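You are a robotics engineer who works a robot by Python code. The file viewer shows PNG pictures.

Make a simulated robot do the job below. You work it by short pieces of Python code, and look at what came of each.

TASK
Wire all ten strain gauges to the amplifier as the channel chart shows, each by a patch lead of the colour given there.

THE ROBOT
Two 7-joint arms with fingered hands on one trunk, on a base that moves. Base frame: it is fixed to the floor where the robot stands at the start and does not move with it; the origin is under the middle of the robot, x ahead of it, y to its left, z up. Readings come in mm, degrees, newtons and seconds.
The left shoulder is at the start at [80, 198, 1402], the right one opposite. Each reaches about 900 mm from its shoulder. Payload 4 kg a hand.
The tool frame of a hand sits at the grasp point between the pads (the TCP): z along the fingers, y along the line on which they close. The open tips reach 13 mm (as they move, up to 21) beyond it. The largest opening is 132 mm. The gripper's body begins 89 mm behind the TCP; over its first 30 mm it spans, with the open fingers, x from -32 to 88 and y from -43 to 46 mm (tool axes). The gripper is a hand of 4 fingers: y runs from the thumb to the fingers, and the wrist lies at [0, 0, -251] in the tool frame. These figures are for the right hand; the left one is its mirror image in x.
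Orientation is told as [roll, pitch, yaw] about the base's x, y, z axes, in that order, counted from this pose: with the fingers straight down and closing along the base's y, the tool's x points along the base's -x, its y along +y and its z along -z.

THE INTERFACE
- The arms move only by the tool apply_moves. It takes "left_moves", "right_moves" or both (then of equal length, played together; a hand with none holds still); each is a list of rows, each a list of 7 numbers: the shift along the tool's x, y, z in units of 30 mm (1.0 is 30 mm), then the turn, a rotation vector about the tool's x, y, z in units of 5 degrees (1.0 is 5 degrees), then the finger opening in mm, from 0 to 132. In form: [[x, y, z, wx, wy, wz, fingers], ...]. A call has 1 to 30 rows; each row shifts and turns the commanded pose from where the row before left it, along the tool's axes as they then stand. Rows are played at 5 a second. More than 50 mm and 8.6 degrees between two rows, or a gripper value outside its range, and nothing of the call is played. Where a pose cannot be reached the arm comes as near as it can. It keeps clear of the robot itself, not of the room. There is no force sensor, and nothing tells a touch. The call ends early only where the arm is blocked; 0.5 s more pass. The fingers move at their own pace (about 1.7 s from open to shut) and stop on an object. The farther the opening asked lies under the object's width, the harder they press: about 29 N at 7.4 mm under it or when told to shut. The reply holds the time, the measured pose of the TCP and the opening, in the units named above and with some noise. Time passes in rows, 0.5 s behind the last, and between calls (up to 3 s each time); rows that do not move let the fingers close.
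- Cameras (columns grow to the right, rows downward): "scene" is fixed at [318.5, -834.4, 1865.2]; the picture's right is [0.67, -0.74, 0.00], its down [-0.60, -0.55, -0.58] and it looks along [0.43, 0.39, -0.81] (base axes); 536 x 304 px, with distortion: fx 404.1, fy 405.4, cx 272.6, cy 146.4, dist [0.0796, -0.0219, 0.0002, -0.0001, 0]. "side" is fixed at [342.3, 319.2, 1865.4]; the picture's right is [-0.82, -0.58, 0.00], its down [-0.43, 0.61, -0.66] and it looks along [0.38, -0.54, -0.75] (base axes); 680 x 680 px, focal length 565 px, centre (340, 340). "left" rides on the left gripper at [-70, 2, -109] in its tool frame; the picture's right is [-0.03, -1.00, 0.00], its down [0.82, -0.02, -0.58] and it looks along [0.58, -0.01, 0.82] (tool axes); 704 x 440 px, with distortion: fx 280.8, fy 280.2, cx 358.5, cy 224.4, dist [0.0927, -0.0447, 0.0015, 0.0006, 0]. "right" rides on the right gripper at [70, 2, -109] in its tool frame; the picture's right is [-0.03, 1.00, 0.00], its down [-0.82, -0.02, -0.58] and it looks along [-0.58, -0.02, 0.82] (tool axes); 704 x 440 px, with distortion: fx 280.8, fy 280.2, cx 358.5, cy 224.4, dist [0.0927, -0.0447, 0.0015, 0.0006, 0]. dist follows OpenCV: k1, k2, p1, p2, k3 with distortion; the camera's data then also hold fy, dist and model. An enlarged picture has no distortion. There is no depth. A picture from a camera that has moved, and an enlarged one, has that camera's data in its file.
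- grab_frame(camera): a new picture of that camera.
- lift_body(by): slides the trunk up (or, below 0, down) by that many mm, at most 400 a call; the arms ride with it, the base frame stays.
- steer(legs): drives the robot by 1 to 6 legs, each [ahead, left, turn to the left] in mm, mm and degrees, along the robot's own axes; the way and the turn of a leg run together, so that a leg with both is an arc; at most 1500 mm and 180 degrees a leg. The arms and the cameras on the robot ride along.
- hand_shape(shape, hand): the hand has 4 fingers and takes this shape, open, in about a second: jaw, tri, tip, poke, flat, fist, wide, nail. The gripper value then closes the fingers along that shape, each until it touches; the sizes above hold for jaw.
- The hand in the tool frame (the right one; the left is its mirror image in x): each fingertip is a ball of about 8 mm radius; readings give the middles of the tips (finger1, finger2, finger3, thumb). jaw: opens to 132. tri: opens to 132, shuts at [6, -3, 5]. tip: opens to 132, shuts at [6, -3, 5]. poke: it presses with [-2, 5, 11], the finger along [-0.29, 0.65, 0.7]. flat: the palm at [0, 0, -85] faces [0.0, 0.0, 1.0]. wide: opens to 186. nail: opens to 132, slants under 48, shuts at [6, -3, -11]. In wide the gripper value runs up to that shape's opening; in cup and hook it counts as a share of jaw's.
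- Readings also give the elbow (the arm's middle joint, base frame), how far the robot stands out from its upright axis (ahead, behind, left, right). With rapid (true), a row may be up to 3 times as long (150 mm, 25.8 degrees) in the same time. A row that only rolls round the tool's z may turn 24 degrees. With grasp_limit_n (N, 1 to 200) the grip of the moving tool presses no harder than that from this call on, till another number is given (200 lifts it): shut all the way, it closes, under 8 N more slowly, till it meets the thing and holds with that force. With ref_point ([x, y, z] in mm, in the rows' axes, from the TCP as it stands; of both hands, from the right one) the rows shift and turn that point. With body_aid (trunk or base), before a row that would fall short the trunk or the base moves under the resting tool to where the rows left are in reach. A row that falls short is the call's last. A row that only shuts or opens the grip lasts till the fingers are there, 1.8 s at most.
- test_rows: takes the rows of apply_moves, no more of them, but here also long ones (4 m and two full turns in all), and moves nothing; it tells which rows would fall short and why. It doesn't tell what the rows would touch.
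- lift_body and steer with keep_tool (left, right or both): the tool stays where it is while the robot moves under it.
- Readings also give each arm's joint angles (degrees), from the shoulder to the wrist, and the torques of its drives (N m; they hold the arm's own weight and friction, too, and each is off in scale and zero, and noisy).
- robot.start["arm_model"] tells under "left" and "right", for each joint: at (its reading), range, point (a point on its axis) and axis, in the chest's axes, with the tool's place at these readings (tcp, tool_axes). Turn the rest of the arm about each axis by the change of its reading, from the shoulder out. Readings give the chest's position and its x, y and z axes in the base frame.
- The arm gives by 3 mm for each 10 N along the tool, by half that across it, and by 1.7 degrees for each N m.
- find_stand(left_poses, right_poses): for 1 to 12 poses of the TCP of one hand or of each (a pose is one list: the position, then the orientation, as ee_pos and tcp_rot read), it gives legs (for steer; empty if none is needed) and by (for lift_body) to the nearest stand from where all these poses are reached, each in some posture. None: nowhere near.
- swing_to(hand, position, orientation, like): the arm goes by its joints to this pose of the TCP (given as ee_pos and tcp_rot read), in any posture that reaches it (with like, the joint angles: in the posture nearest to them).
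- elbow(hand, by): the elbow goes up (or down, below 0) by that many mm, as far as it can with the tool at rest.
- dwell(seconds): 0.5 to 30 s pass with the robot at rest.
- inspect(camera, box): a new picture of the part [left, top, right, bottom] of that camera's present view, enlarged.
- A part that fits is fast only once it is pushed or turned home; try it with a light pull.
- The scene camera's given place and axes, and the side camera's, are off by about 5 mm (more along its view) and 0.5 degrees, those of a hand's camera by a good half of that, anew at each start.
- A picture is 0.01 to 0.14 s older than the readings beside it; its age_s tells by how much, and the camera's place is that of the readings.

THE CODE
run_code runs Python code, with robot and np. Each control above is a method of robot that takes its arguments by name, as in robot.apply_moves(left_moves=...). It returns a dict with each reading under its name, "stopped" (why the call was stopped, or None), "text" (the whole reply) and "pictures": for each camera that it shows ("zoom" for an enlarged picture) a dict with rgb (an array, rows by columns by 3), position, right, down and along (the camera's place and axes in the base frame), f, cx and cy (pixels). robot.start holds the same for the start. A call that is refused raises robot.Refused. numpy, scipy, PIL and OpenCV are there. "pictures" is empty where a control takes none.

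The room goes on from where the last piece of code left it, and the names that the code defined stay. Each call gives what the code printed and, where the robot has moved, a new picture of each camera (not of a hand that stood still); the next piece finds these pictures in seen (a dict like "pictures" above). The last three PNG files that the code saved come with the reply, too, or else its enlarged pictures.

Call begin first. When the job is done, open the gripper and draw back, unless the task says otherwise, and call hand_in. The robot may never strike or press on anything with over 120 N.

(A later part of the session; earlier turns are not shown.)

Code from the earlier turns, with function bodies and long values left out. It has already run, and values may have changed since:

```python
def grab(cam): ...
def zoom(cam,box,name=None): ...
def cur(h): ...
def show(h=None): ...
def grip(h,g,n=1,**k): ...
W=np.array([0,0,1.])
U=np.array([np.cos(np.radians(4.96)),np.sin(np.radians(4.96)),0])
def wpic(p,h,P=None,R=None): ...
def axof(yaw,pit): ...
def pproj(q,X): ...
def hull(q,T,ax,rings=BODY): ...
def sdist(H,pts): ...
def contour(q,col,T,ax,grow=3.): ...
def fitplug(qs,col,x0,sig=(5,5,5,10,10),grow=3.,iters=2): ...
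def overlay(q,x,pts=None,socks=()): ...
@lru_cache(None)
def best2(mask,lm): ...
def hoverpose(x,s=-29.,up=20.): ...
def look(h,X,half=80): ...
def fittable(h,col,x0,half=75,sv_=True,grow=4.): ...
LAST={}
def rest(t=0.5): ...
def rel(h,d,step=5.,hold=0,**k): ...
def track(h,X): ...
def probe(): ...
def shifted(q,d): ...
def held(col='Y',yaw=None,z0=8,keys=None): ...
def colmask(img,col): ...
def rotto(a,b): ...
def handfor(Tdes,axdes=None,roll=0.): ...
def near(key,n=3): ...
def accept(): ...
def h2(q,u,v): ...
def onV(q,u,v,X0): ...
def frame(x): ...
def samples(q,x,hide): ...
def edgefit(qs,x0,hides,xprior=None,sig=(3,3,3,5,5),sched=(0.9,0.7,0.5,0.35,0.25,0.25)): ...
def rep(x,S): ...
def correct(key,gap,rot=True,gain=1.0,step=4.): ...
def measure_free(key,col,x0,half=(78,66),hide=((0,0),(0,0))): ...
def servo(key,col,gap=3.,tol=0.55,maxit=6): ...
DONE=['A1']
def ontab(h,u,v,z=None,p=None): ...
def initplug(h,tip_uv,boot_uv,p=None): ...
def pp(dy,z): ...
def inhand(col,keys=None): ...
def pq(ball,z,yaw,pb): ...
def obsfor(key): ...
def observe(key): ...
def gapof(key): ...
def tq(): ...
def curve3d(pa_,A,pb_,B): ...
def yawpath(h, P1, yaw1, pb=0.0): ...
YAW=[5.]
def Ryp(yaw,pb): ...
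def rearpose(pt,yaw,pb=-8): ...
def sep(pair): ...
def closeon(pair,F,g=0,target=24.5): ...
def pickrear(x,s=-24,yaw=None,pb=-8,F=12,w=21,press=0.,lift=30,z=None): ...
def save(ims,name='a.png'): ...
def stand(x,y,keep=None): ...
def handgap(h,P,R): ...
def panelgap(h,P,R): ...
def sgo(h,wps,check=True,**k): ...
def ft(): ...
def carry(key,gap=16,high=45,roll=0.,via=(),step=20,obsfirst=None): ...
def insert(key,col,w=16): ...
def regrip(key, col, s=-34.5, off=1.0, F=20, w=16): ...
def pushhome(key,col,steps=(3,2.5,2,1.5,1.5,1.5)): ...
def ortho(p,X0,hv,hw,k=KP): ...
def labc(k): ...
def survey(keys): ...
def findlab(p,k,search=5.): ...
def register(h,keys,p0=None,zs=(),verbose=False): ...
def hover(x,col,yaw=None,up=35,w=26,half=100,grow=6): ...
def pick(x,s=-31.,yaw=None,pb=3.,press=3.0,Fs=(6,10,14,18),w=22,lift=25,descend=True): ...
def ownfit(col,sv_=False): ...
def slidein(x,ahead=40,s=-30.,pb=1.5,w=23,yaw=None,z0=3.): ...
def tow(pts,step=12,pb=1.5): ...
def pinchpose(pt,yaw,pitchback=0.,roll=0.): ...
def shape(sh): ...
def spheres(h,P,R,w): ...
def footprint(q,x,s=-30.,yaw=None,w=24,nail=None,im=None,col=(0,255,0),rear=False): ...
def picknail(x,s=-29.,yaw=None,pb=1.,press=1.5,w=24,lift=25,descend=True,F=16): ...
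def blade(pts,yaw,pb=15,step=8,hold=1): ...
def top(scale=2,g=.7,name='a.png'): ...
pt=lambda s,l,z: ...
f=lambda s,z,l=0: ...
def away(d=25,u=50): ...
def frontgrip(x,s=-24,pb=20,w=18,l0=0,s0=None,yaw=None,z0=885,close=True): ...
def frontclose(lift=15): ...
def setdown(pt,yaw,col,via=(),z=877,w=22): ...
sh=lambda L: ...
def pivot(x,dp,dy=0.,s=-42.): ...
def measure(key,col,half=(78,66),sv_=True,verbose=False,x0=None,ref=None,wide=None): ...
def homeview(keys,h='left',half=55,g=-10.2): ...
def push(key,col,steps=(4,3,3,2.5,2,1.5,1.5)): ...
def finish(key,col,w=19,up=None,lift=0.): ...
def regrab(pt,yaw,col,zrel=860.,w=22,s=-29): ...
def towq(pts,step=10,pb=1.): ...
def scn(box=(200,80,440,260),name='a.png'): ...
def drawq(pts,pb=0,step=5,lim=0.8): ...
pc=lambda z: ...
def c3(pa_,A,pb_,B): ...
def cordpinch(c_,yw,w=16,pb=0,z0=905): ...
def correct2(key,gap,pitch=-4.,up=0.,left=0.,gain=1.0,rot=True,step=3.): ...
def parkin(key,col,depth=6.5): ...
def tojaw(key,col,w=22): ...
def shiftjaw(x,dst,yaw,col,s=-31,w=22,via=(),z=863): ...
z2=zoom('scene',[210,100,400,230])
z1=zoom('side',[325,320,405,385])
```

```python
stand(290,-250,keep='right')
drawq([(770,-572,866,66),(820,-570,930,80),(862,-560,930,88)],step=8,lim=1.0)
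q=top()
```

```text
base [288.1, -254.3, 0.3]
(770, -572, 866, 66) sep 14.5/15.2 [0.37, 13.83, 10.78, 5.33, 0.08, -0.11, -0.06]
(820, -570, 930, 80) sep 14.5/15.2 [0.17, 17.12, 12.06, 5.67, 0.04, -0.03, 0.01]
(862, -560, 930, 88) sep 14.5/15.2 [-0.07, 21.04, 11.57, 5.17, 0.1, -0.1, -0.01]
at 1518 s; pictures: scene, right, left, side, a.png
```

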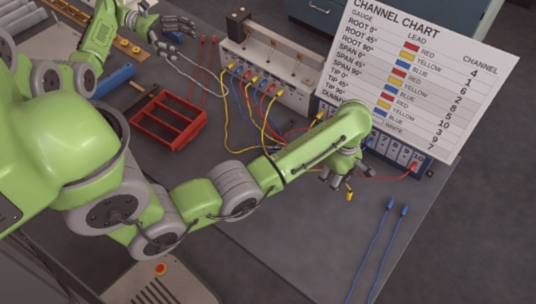

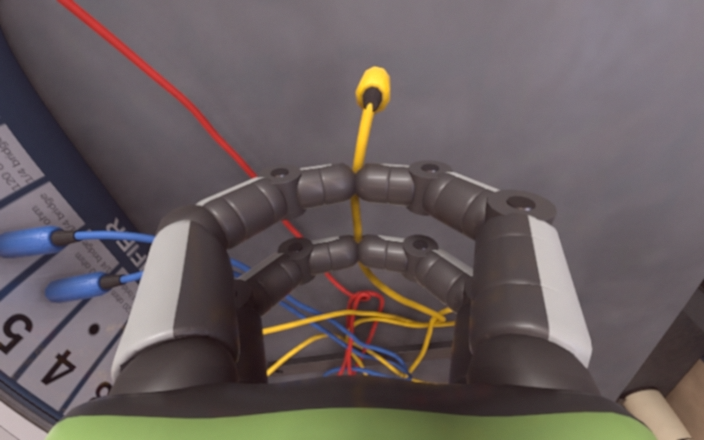

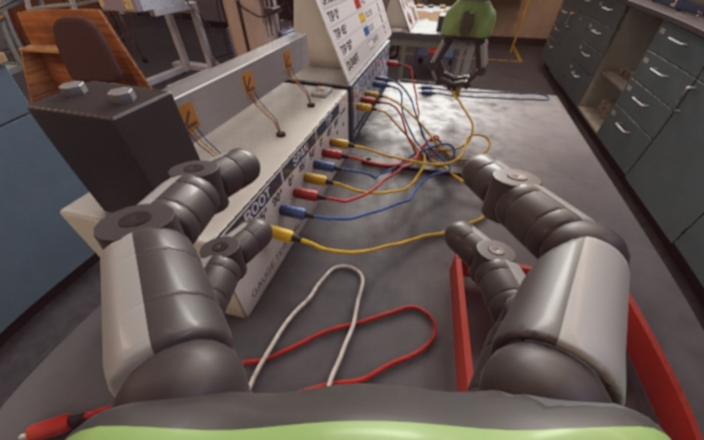

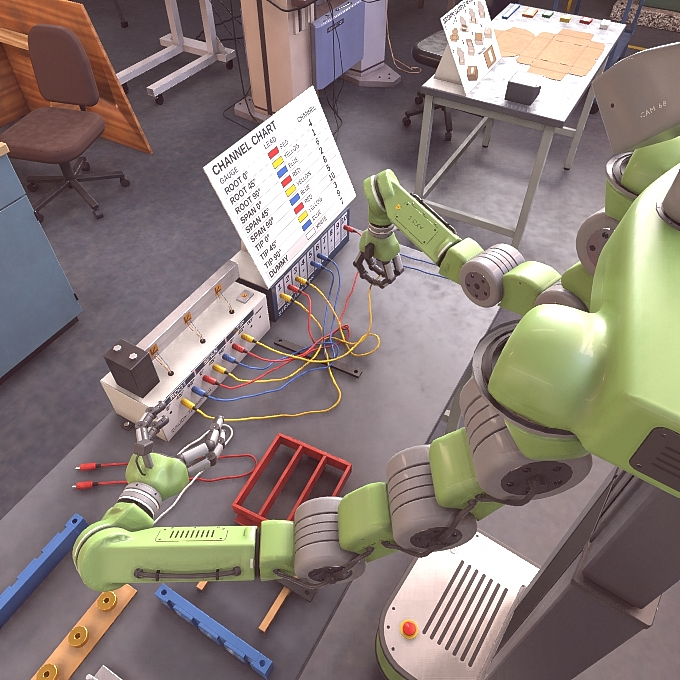

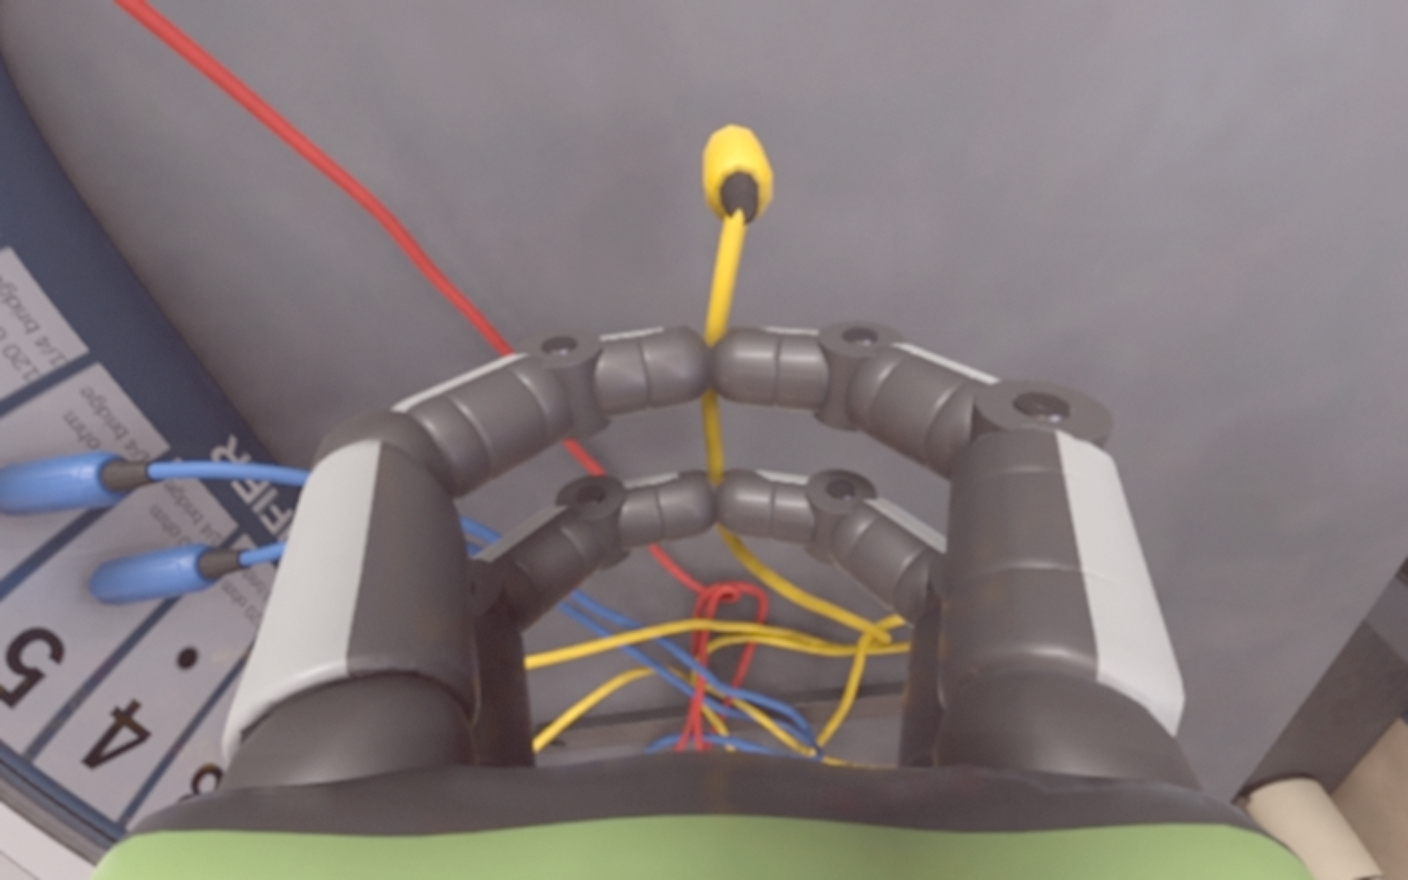

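```python
drawq([(862,-560,899,90),(835,-552,886,92),(800,-543,864,92)],step=5,lim=1.0)
sgo('right',[pinchpose([800,-543,859],92,0)],step=3,hold=0);grip('right',28,2,grasp_limit_n=200);rest(.5)
sgo('right',[pinchpose([800,-543,890],92,0)],step=8,hold=1)
sgo('right',[pinchpose([810,-580,930],45,0),pinchpose([830,-610,935],0,0)],step=12,astep=8,hold=3);YAW[0]=0;q=top()
```

```text
(862, -560, 899, 90) sep 14.5/15.2 [0.38, 20.41, 11.75, 5.43, 0.06, -0.08, -0.04]
(835, -552, 886, 92) sep 14.5/15.2 [-0.15, 18.93, 11.08, 5.33, 0.01, 0.08, -0.07]
(800, -543, 864, 92) sep 14.5/15.2 [0.29, 16.09, 11.33, 5.88, 0.12, -0.1, 0.0]
at 1535 s; pictures: scene, right, side, a.png
```

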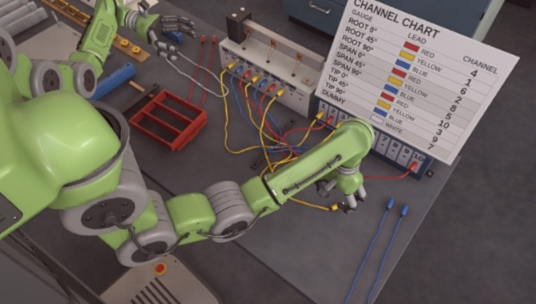

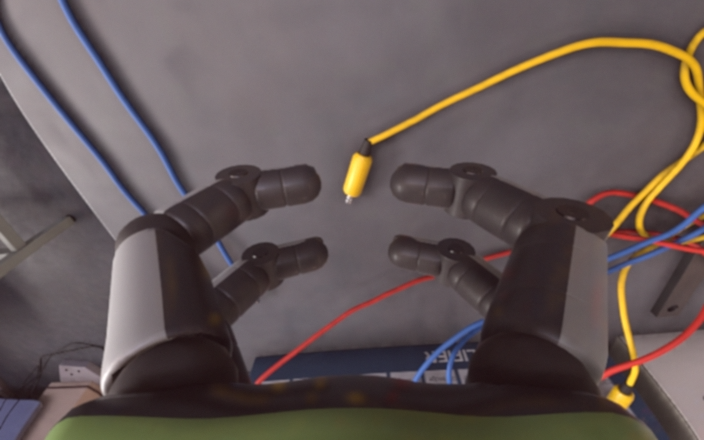

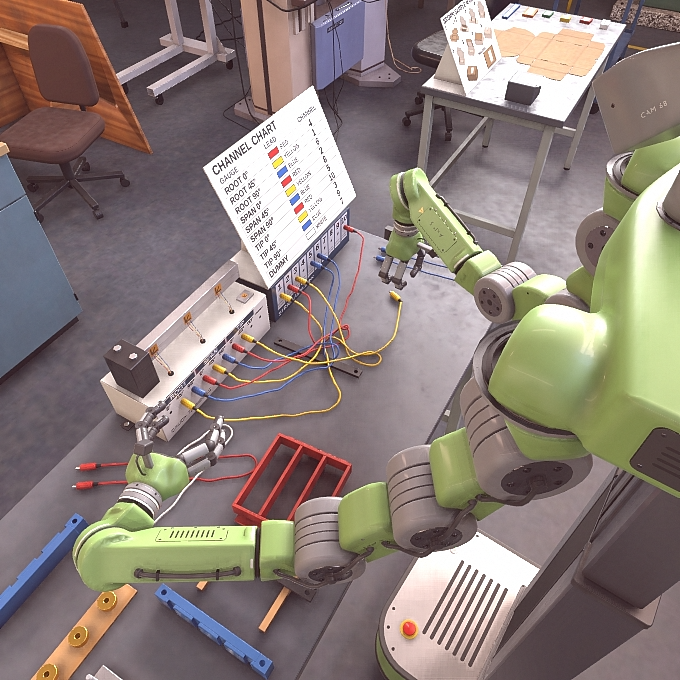

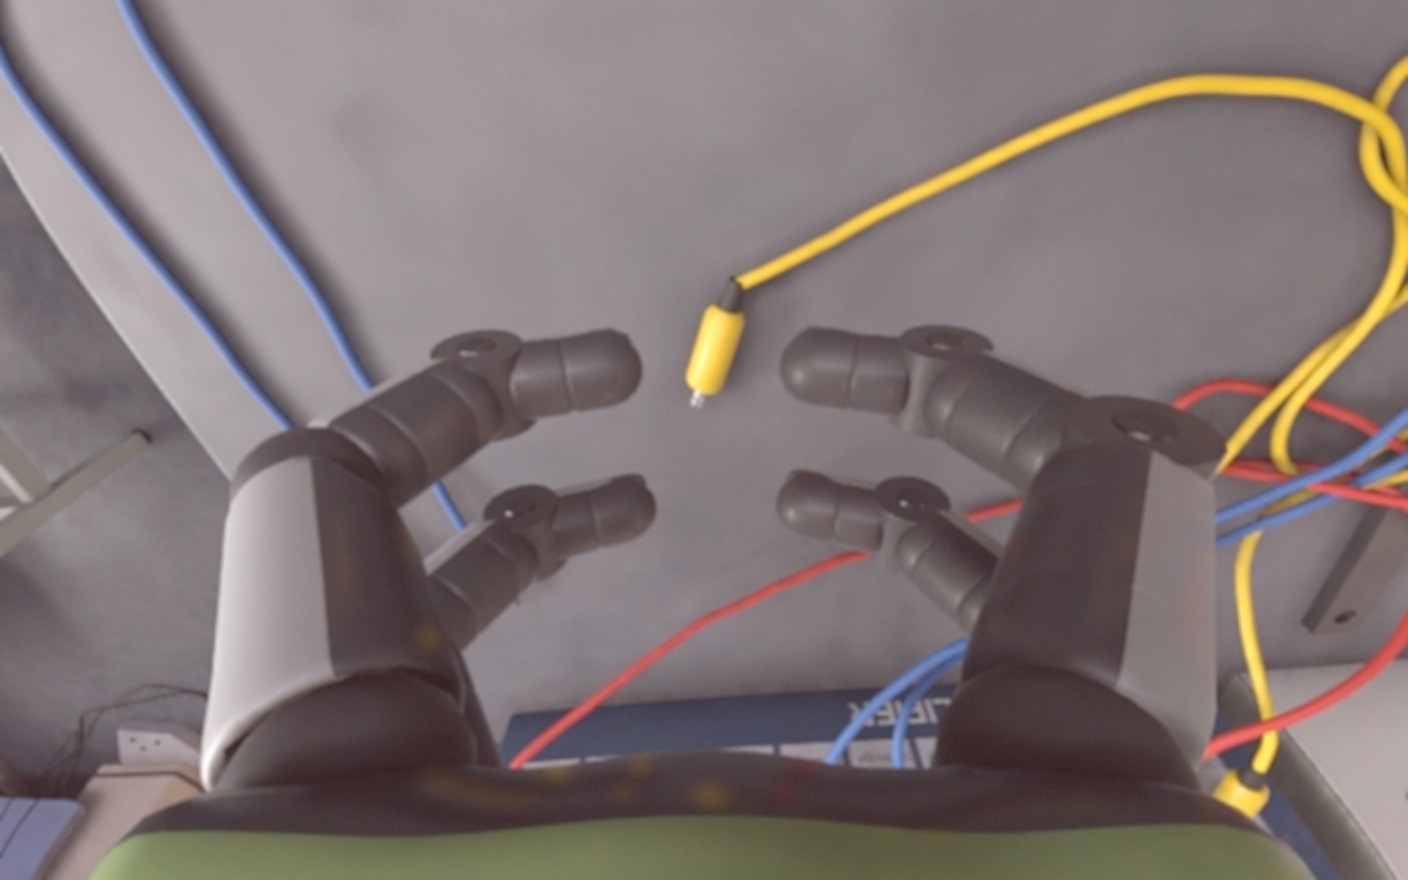

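```python
x0=initplug('right',(347.5,204),(367.5,140),q);print(x0)
x=hover(x0,'Y',up=40,w=22,grow=7,half=85)
print(frontgrip(x,s=-27,pb=20,w=22))
bt=x[:3]-50*axof(x[3],0);dst=bt+26*axof(-58,0)+6*axof(-62,0)
x=setdown(dst[:2],-58,'Y',z=873);print(x)
```

```text
[ 848.91 -618.34  855.2   -17.93    0.  ]
table fit [ 849.36 -619.47  855.2   -18.64   -0.  ] [40.]
front sep 37.7 z -11.0 rear sep 39.8 z -10.8 tcp z 859.0 j3 10.67 j4 4.95
front sep 25.6 z -10.8 rear sep 12.2 z -11.4 tcp z 870.0 j3 11.06 j4 4.91
True
front sep 25.6 z -10.8 rear sep 12.2 z -11.4 tcp z 869.0 j3 10.77 j4 5.05
table fit [ 824.22 -652.03  855.2   -67.03   -0.  ] [47.]
table fit [ 825.83 -651.63  855.2   -67.52   -0.  ] [50.]
[ 825.83 -651.63  855.2   -67.52   -0.  ]
at 1553 s; pictures: scene, right, side, a.png
```

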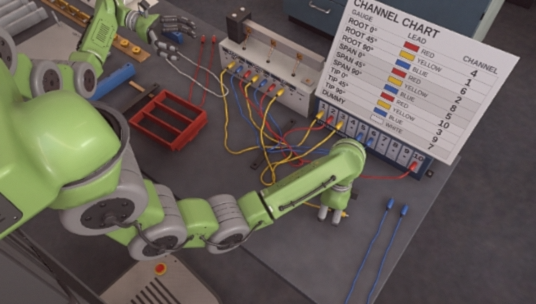

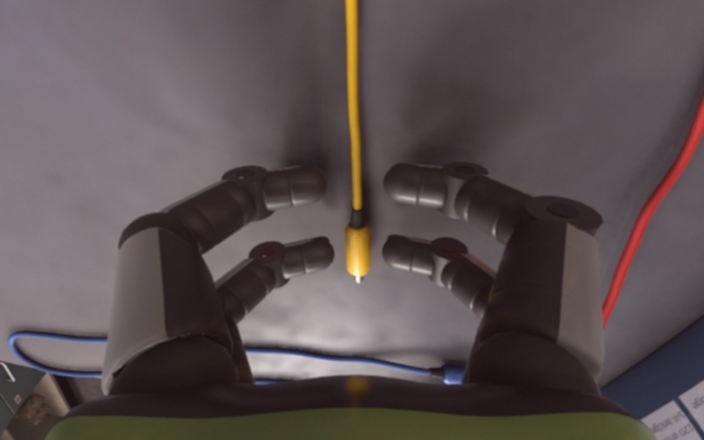

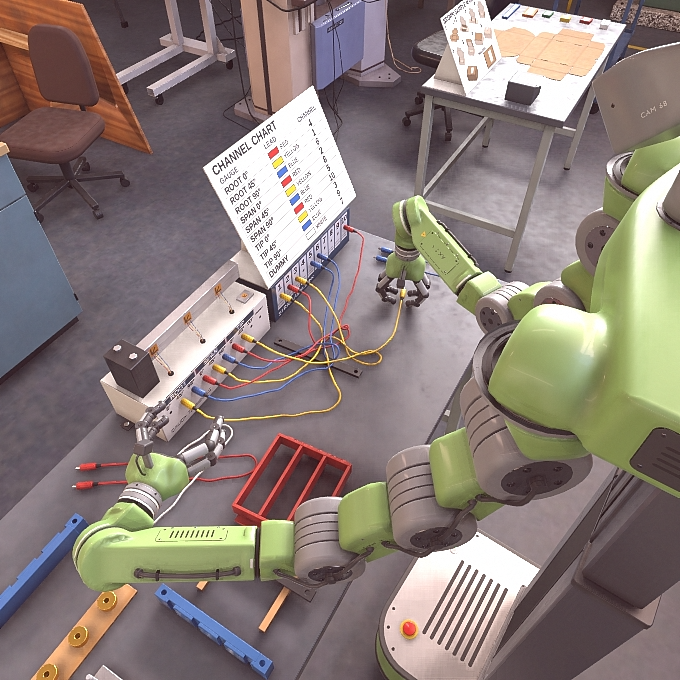

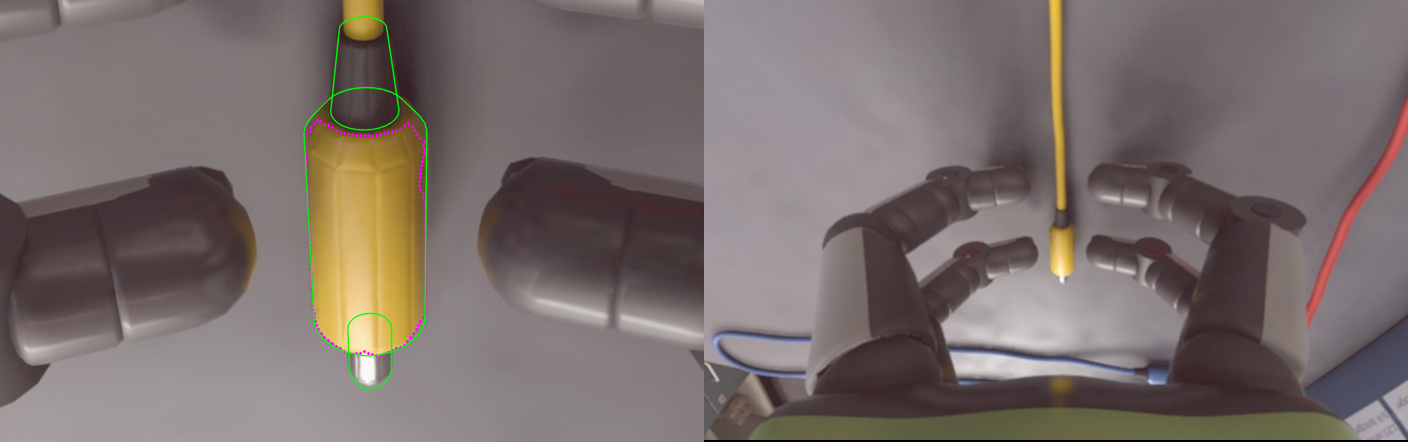

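```python
print(picknail(x,s=-31,w=22,descend=False))
towq([(815,-620,915,-55),(850,-615,965,-25),(880,-615,975,0)],pb=0,step=10)
stand(400,-280,keep='both')
P_,R_=obsfor('G10');P,R=cur('left');sgo('left',[(P_-25*U+60*W,R_)],step=20,hold=0)
stand(447,-370,keep='both');show('left')
z1=zoom('side',[280,260,420,400]);save([z1['rgb']],'b.png')
```

```text
down front sep 37.4 z -10.9 rear sep 38.3 z -10.9 tcp z 847.6 j3 8.46 j4 4.88
5N front sep 26.2 z -11.1 rear sep 13.5 z -10.1 tcp z 847.7 j3 9.41 j4 5.29
9N front sep 24.5 z -11.2 rear sep 14.1 z -10.9 tcp z 847.4 j3 9.65 j4 4.85
up front sep 23.4 z -11.2 rear sep 14.1 z -10.9 tcp z 872.0 j3 10.28 j4 5.41
firm front sep 23.3 z -11.8 rear sep 12.9 z -11.1 tcp z 871.9 j3 10.02 j4 5.46
True
(815, -620, 915, -55) sep 23.3/12.9 [0.28, 18.18, 10.91, 5.03, -0.1, 0.13, -0.09]
(850, -615, 965, -25) sep 23.3/12.9 [-0.14, 19.51, 11.02, 5.73, -0.06, 0.02, -0.01]
(880, -615, 975, 0) sep 23.3/12.9 [0.48, 21.7, 11.56, 5.42, -0.01, -0.04, 0.01]
base [375.9, -273.3, 0.1]
base [446.6, -368.9, 0.0]
left [887.1, -175.9, 1034.9] [-1.7, -82.0, -68.5] w 91.1 q [39.5, -5.7, 17.7, 91.5, 144.2, -144.8, 69.1] el [565.8, -135.9, 1030.6]
base [446.6, -368.9, 0.0] chest [447.6, -368.9, 1357.9] t 1576.6
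at 1577 s; pictures: scene, right, left, side, a.png, b.png
```

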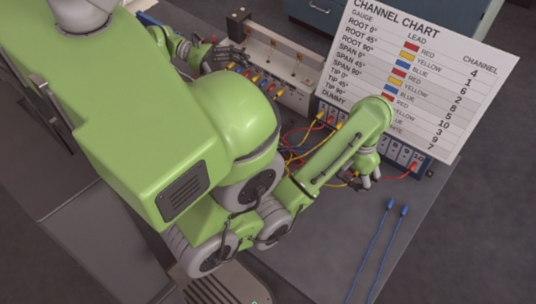

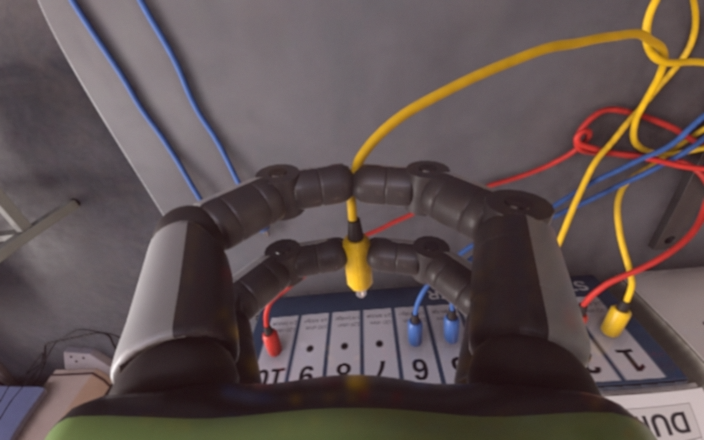

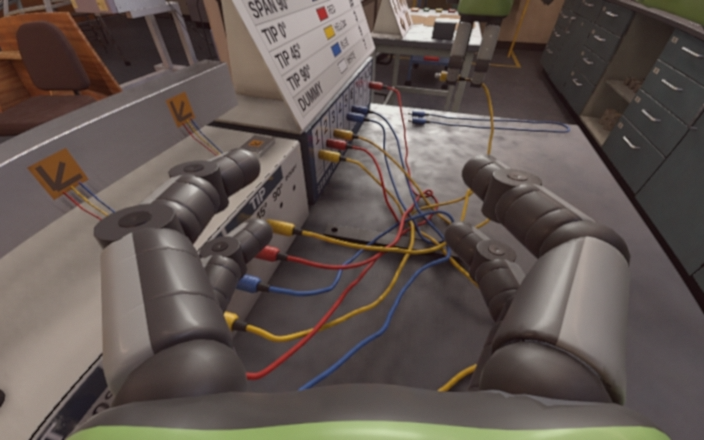

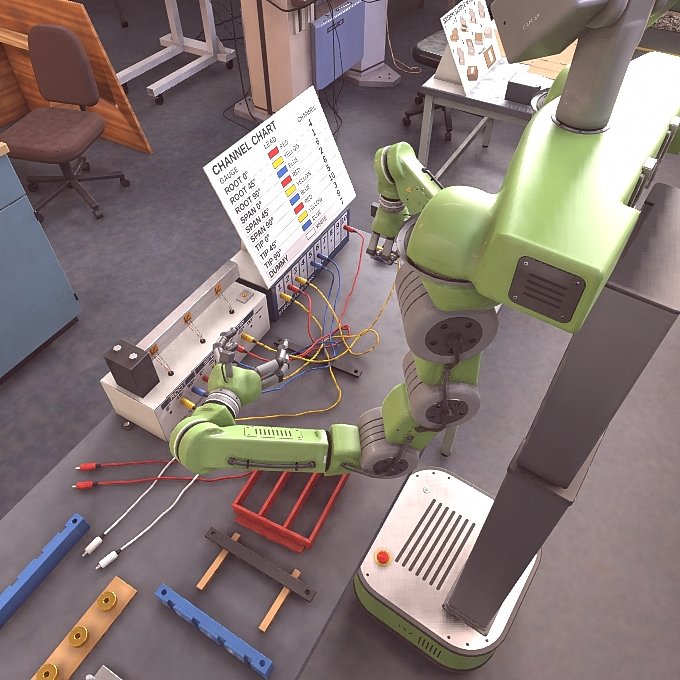

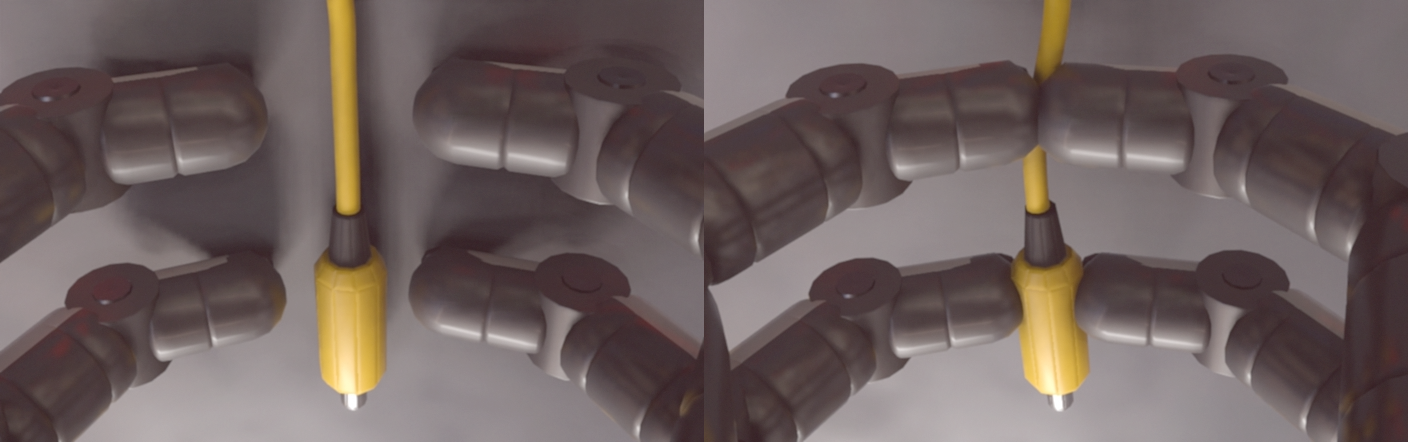

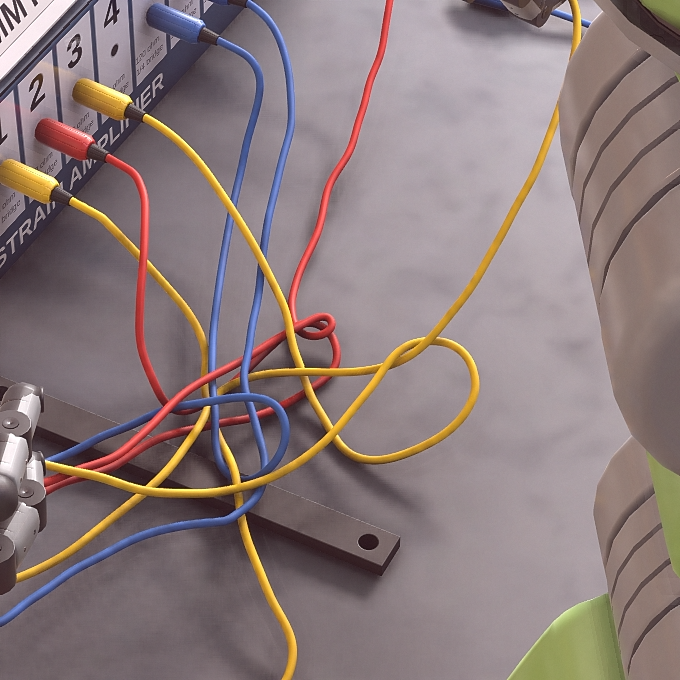

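```python
carry('A8',roll=22,high=30,obsfirst=False,step=10); print(tq()); measure('A8','Y')
z1=zoom('side',[280,260,420,400]);save([z1['rgb']],'b.png')
```

```text
left [939.5, -496.1, 974.2] [1.2, -81.7, -71.3] w 91.1 q [-15.8, -5.2, 9.2, 89.4, 95.4, -64.9, 27.2] el [555.9, -180.1, 1028.6]
base [446.7, -368.9, 0.0] chest [448.4, -369.7, 1360.9] t 1583.3
front sep 23.3 z -11.8 rear sep 12.5 z -10.6 tcp z 912.1 j3 11.87 j4 5.41
[-0.17, 18.92, 11.87, 5.41, 0.44, 0.56, -0.02]
A8 gap 16.06 left -1.44 up 1.03 yaw 1.52 pitch 1.48 [[50, 15, 22], [27, 15, 23]] tip/tool [-49.2   0.7  -8.3] socks A7A8 9 / A7a7A8a8A9 9
at 1585 s; pictures: scene, right, left, side, a.png, b.png
```

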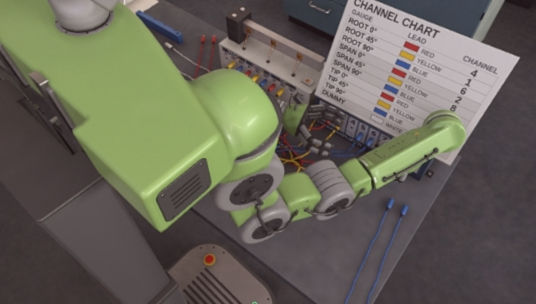

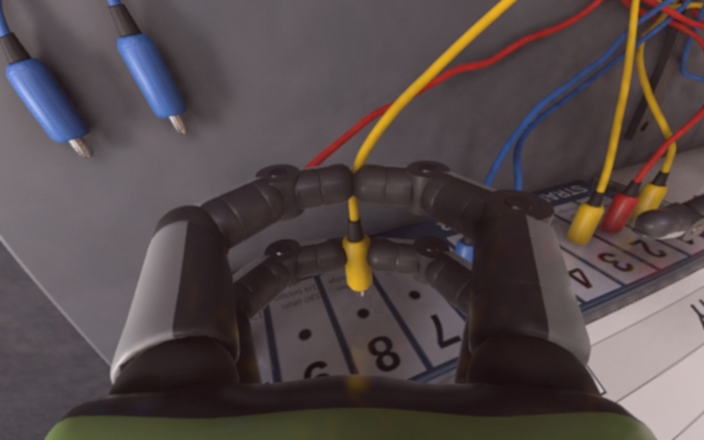

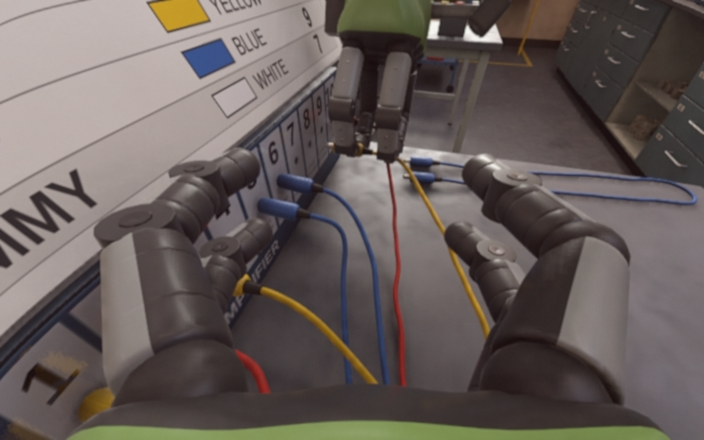

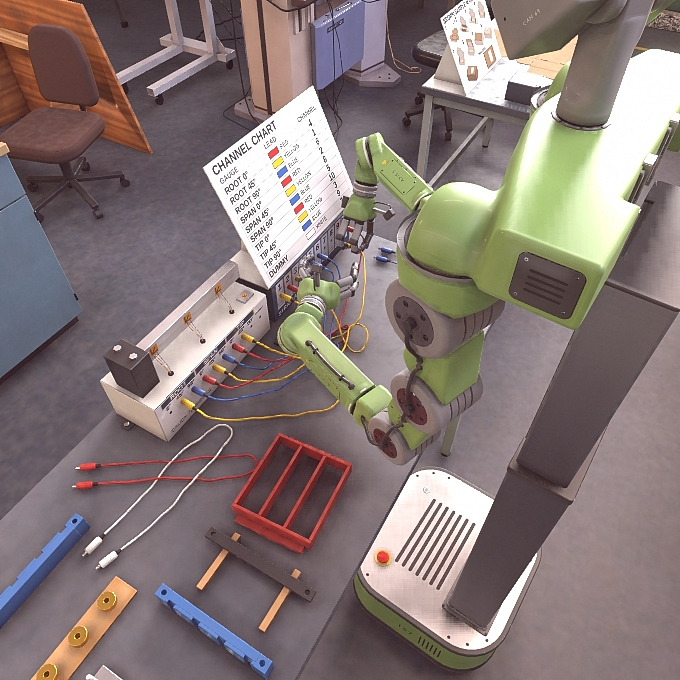

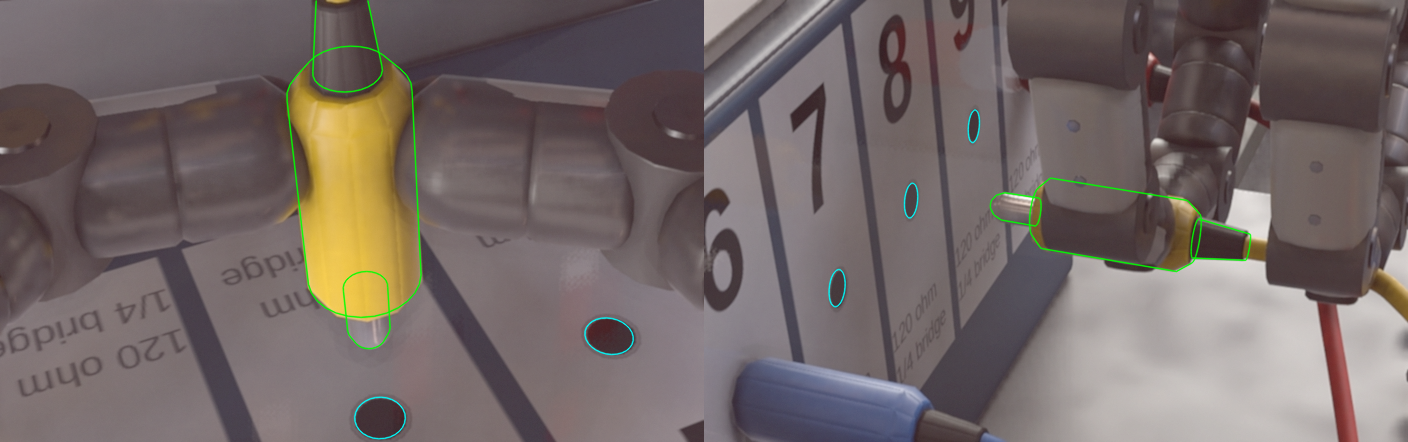

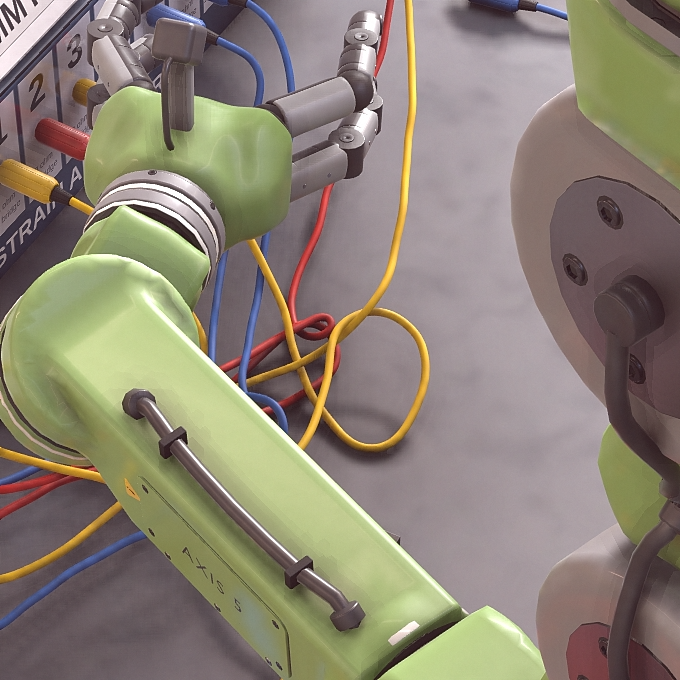

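```python
print(insert('A8','Y',w=22)); print(DONE)
```

```text
A8 gap 6.23 left 1.35 up 0.02 yaw 0.41 pitch -0.65 [[53, 10, 32], [27, 15, 30]] tip/tool [-50.3   0.7  -7.4] socks A7A8 10 / A7a7A8a8 7
A8 gap 2.34 left 0.66 up 0.18 yaw 0.34 pitch -0.65 [[55, 11, 34], [23, 16, 28]] tip/tool [-50.2   0.7  -7.5] socks  7 / A7a7A8a8 7
A8 gap 3.59 left -0.07 up 0.65 yaw 0.28 pitch 0.24 [[53, 12, 29], [16, 20, 30]] tip/tool [-49.5   0.8  -8.2] socks  7 / A7a7A8a8 7
A8 gap 3.56 left -0.03 up 0.65 yaw 0.25 pitch 0.20 [[59, 12, 27], [14, 18, 31]] tip/tool [-49.6   0.7  -8.1] socks  7 / A7a7A8a8 7
A8 gap 3.41 left -0.10 up -0.30 yaw 0.25 pitch 0.21 [[54, 12, 31], [16, 23, 30]] tip/tool [-49.5   0.7  -8.1] socks A8 7 / A7a7A8a8 7
A8 gap -3.10 left 0.08 up 0.63 yaw 0.91 pitch 1.71 [[56, 0, 24], [17, 3, 33]] tip/tool [-49.2   1.4  -8.7] socks  6 / a6A7a7 5
    cmd 4.0 j2 21.9 j6 -0.05 j1 1.2 sep 23.3
A8 gap -4.16 left -0.06 up 0.96 yaw 0.72 pitch 2.01 [[54, 0, 25], [15, 0, 32]] tip/tool [-48.8   1.3  -9.1] socks  6 / a6A7a7 5
    cmd 7.0 j2 24.9 j6 -0.55 j1 -0.2 sep 23.3
A8 gap -5.53 left -0.10 up 1.32 yaw 0.20 pitch 2.66 [[59, 0, 24], [20, 0, 29]] tip/tool [-48.4   1.2  -9.6] socks  6 / a6A7a7 5
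    cmd 10.0 j2 26.7 j6 -0.84 j1 -0.1 sep 23.3
A8 gap -9.01 left -0.04 up 1.14 yaw -0.51 pitch 2.51 [[59, 0, 30], [12, 0, 30]] tip/tool [-48.6   1.   -9.8] socks  6 / a6A7a7 5
    cmd 12.5 j2 25.3 j6 -0.83 j1 0.2 sep 23.3
A8 gap -10.29 left 0.39 up 0.18 yaw 0.28 pitch 0.79 [[56, 0, 28], [17, 0, 31]] tip/tool [-48.7   1.1  -8.5] socks  6 / a6A7a7 5
    cmd 14.5 j2 26.9 j6 -1.04 j1 -0.2 sep 23.3
A8 gap -10.19 left 0.21 up 0.56 yaw 0.65 pitch 0.72 [[58, 0, 26], [20, 0, 33]] tip/tool [-49.3   1.1  -8.8] socks  6 / a6A7a7 5
   pull j6 0.58
   seat j6 -1.39
A8 gap -10.00 left 0.04 up 0.38 yaw -0.93 pitch -0.12 | gap -9.66 left 0.19 up 0.78 yaw -0.80 pitch 0.71 [[105, 0, 28], [107, 0, 19]]
True
['A1', 'G2', 'A2', 'A5', 'G4', 'G5', 'G6', 'G7', 'A10', 'A6', 'G3', 'A3', 'G8', 'A8']
at 1599 s; pictures: scene, right, side, a.png
```

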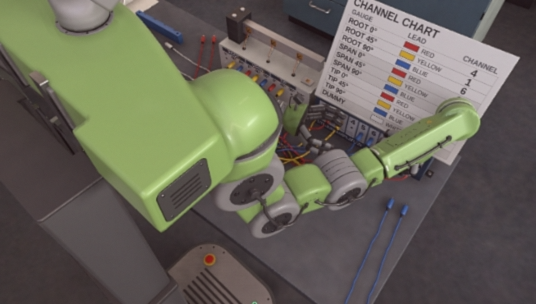

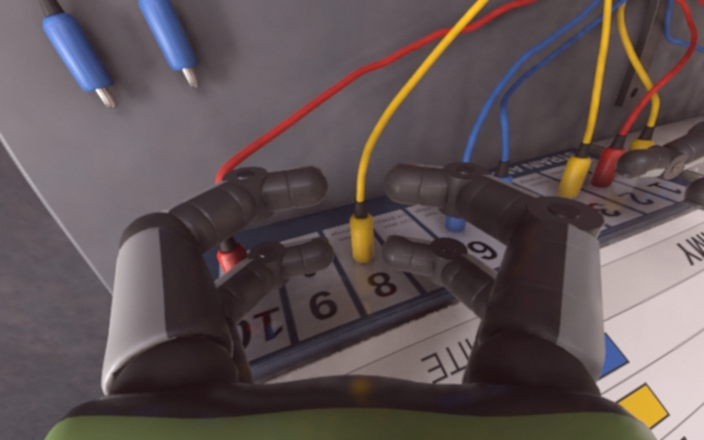

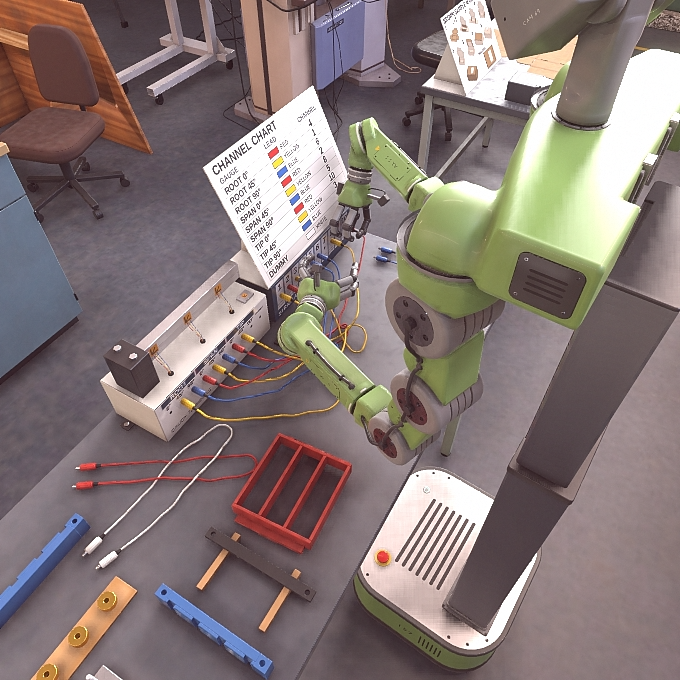

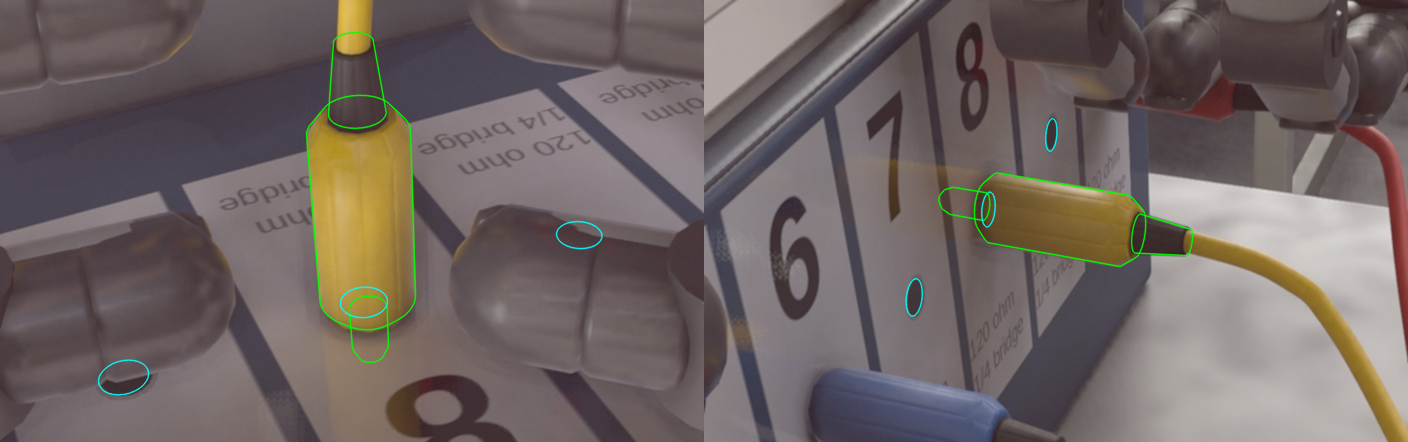

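```python
away(30,45)
sgo('right',[pinchpose([925,-690,985],8,0)],step=15,astep=6,hold=0);YAW[0]=8
observe('G10')
shape('jaw');grip('right',22,2)
x=hover(np.array([956,-711,855.2,10,0]),'B',up=55,w=22,grow=10,half=110);x=fittable('right','B',x,half=100,sv_=False,grow=4)
q=wpic(grab('right'),'right');save([LAST['tab'],footprint(q,x,-31,w=22)])
```

```text
left [909.1, -175.8, 971.9] [-0.4, -81.8, -69.5] w 91.1 q [37.5, 0.0, 11.2, 81.1, 134.5, -137.7, 52.0] el [576.3, -129.8, 1033.8]
base [446.7, -368.9, 0.0] chest [447.8, -368.4, 1357.8] t 1605.8
table fit [ 955.7  -708.79  855.2    12.25   -0.  ] [68.]
table fit [ 955.7  -708.8   855.2    12.14   -0.  ] [66.]
at 1612 s; pictures: scene, right, left, side, a.png
```

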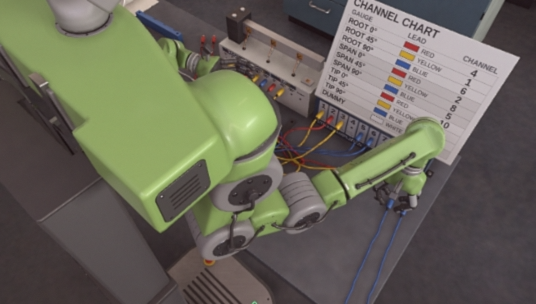

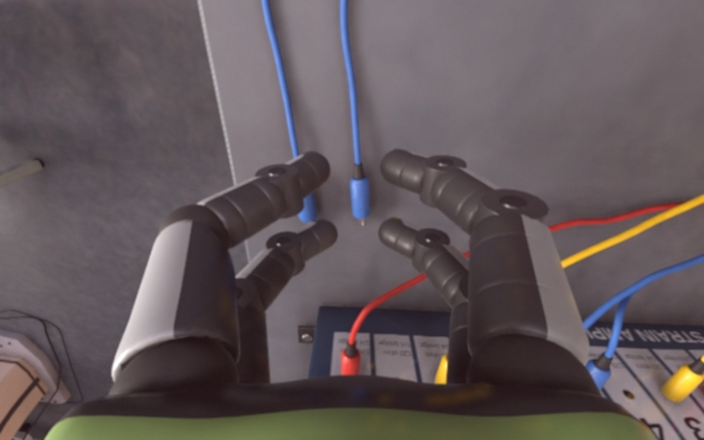

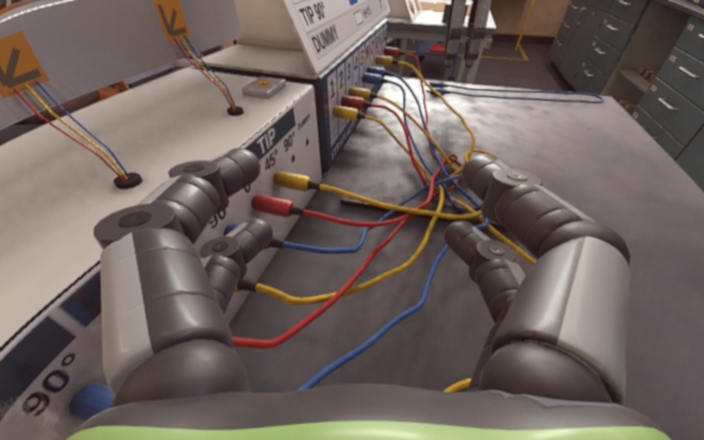

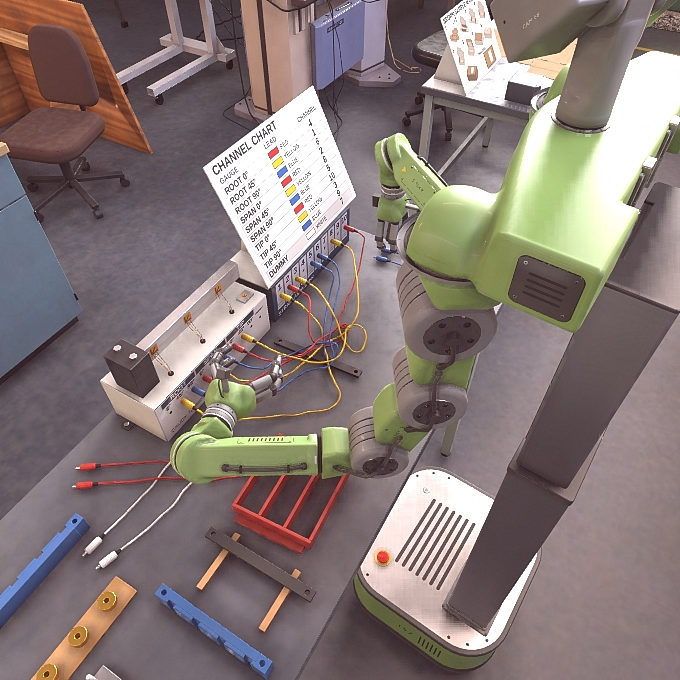

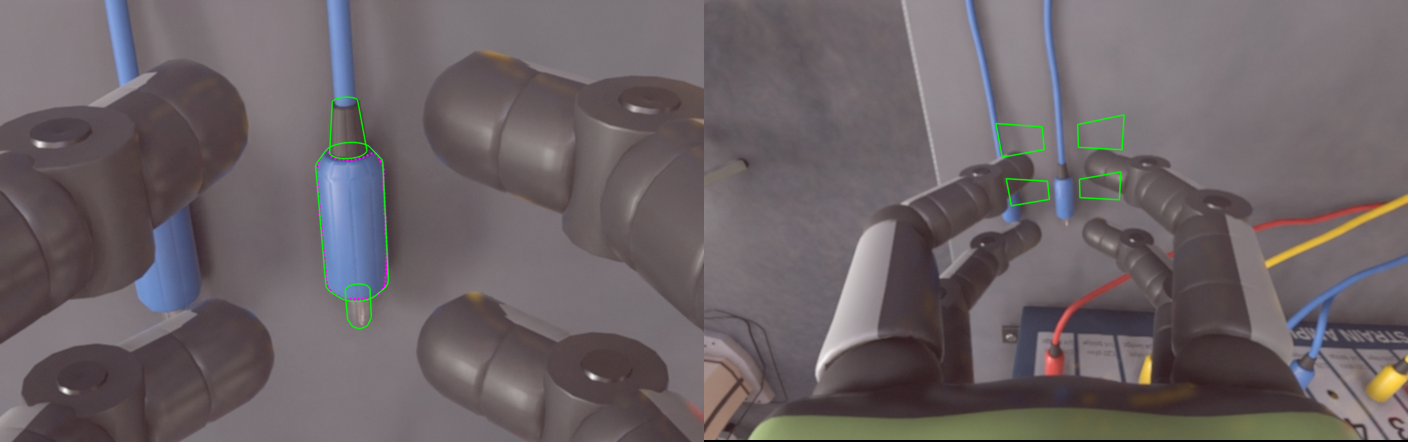

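```python
x1=shiftjaw(x,[880,-628],10,'B');i1=LAST['tab']
x2=hover(np.array([962,-747,855.2,12,0]),'B',up=45,w=22,grow=10,half=100);x2=fittable('right','B',x2,half=90,sv_=False,grow=4)
save([i1,LAST['tab']])
```

```text
front sep 36.3 z 4.8 rear sep 38.7 z 5.2 tcp z 866.8 j3 10.82 j4 5.37
front sep 25.1 z 4.8 rear sep 15.1 z 4.9 tcp z 864.4 j3 9.33 j4 4.1
front sep 25.1 z 4.8 rear sep 15.1 z 4.9 tcp z 866.1 j3 9.86 j4 5.54
table fit [ 908.16 -619.82  855.2    16.86   -0.  ] [66.]
table fit [ 908.22 -619.76  855.2    16.97   -0.  ] [64.]
table fit [ 964.13 -747.54  855.2    12.92   -0.  ] [63.]
table fit [ 964.1  -747.63  855.2    12.63   -0.  ] [65.]
at 1631 s; pictures: scene, right, side, a.png
```

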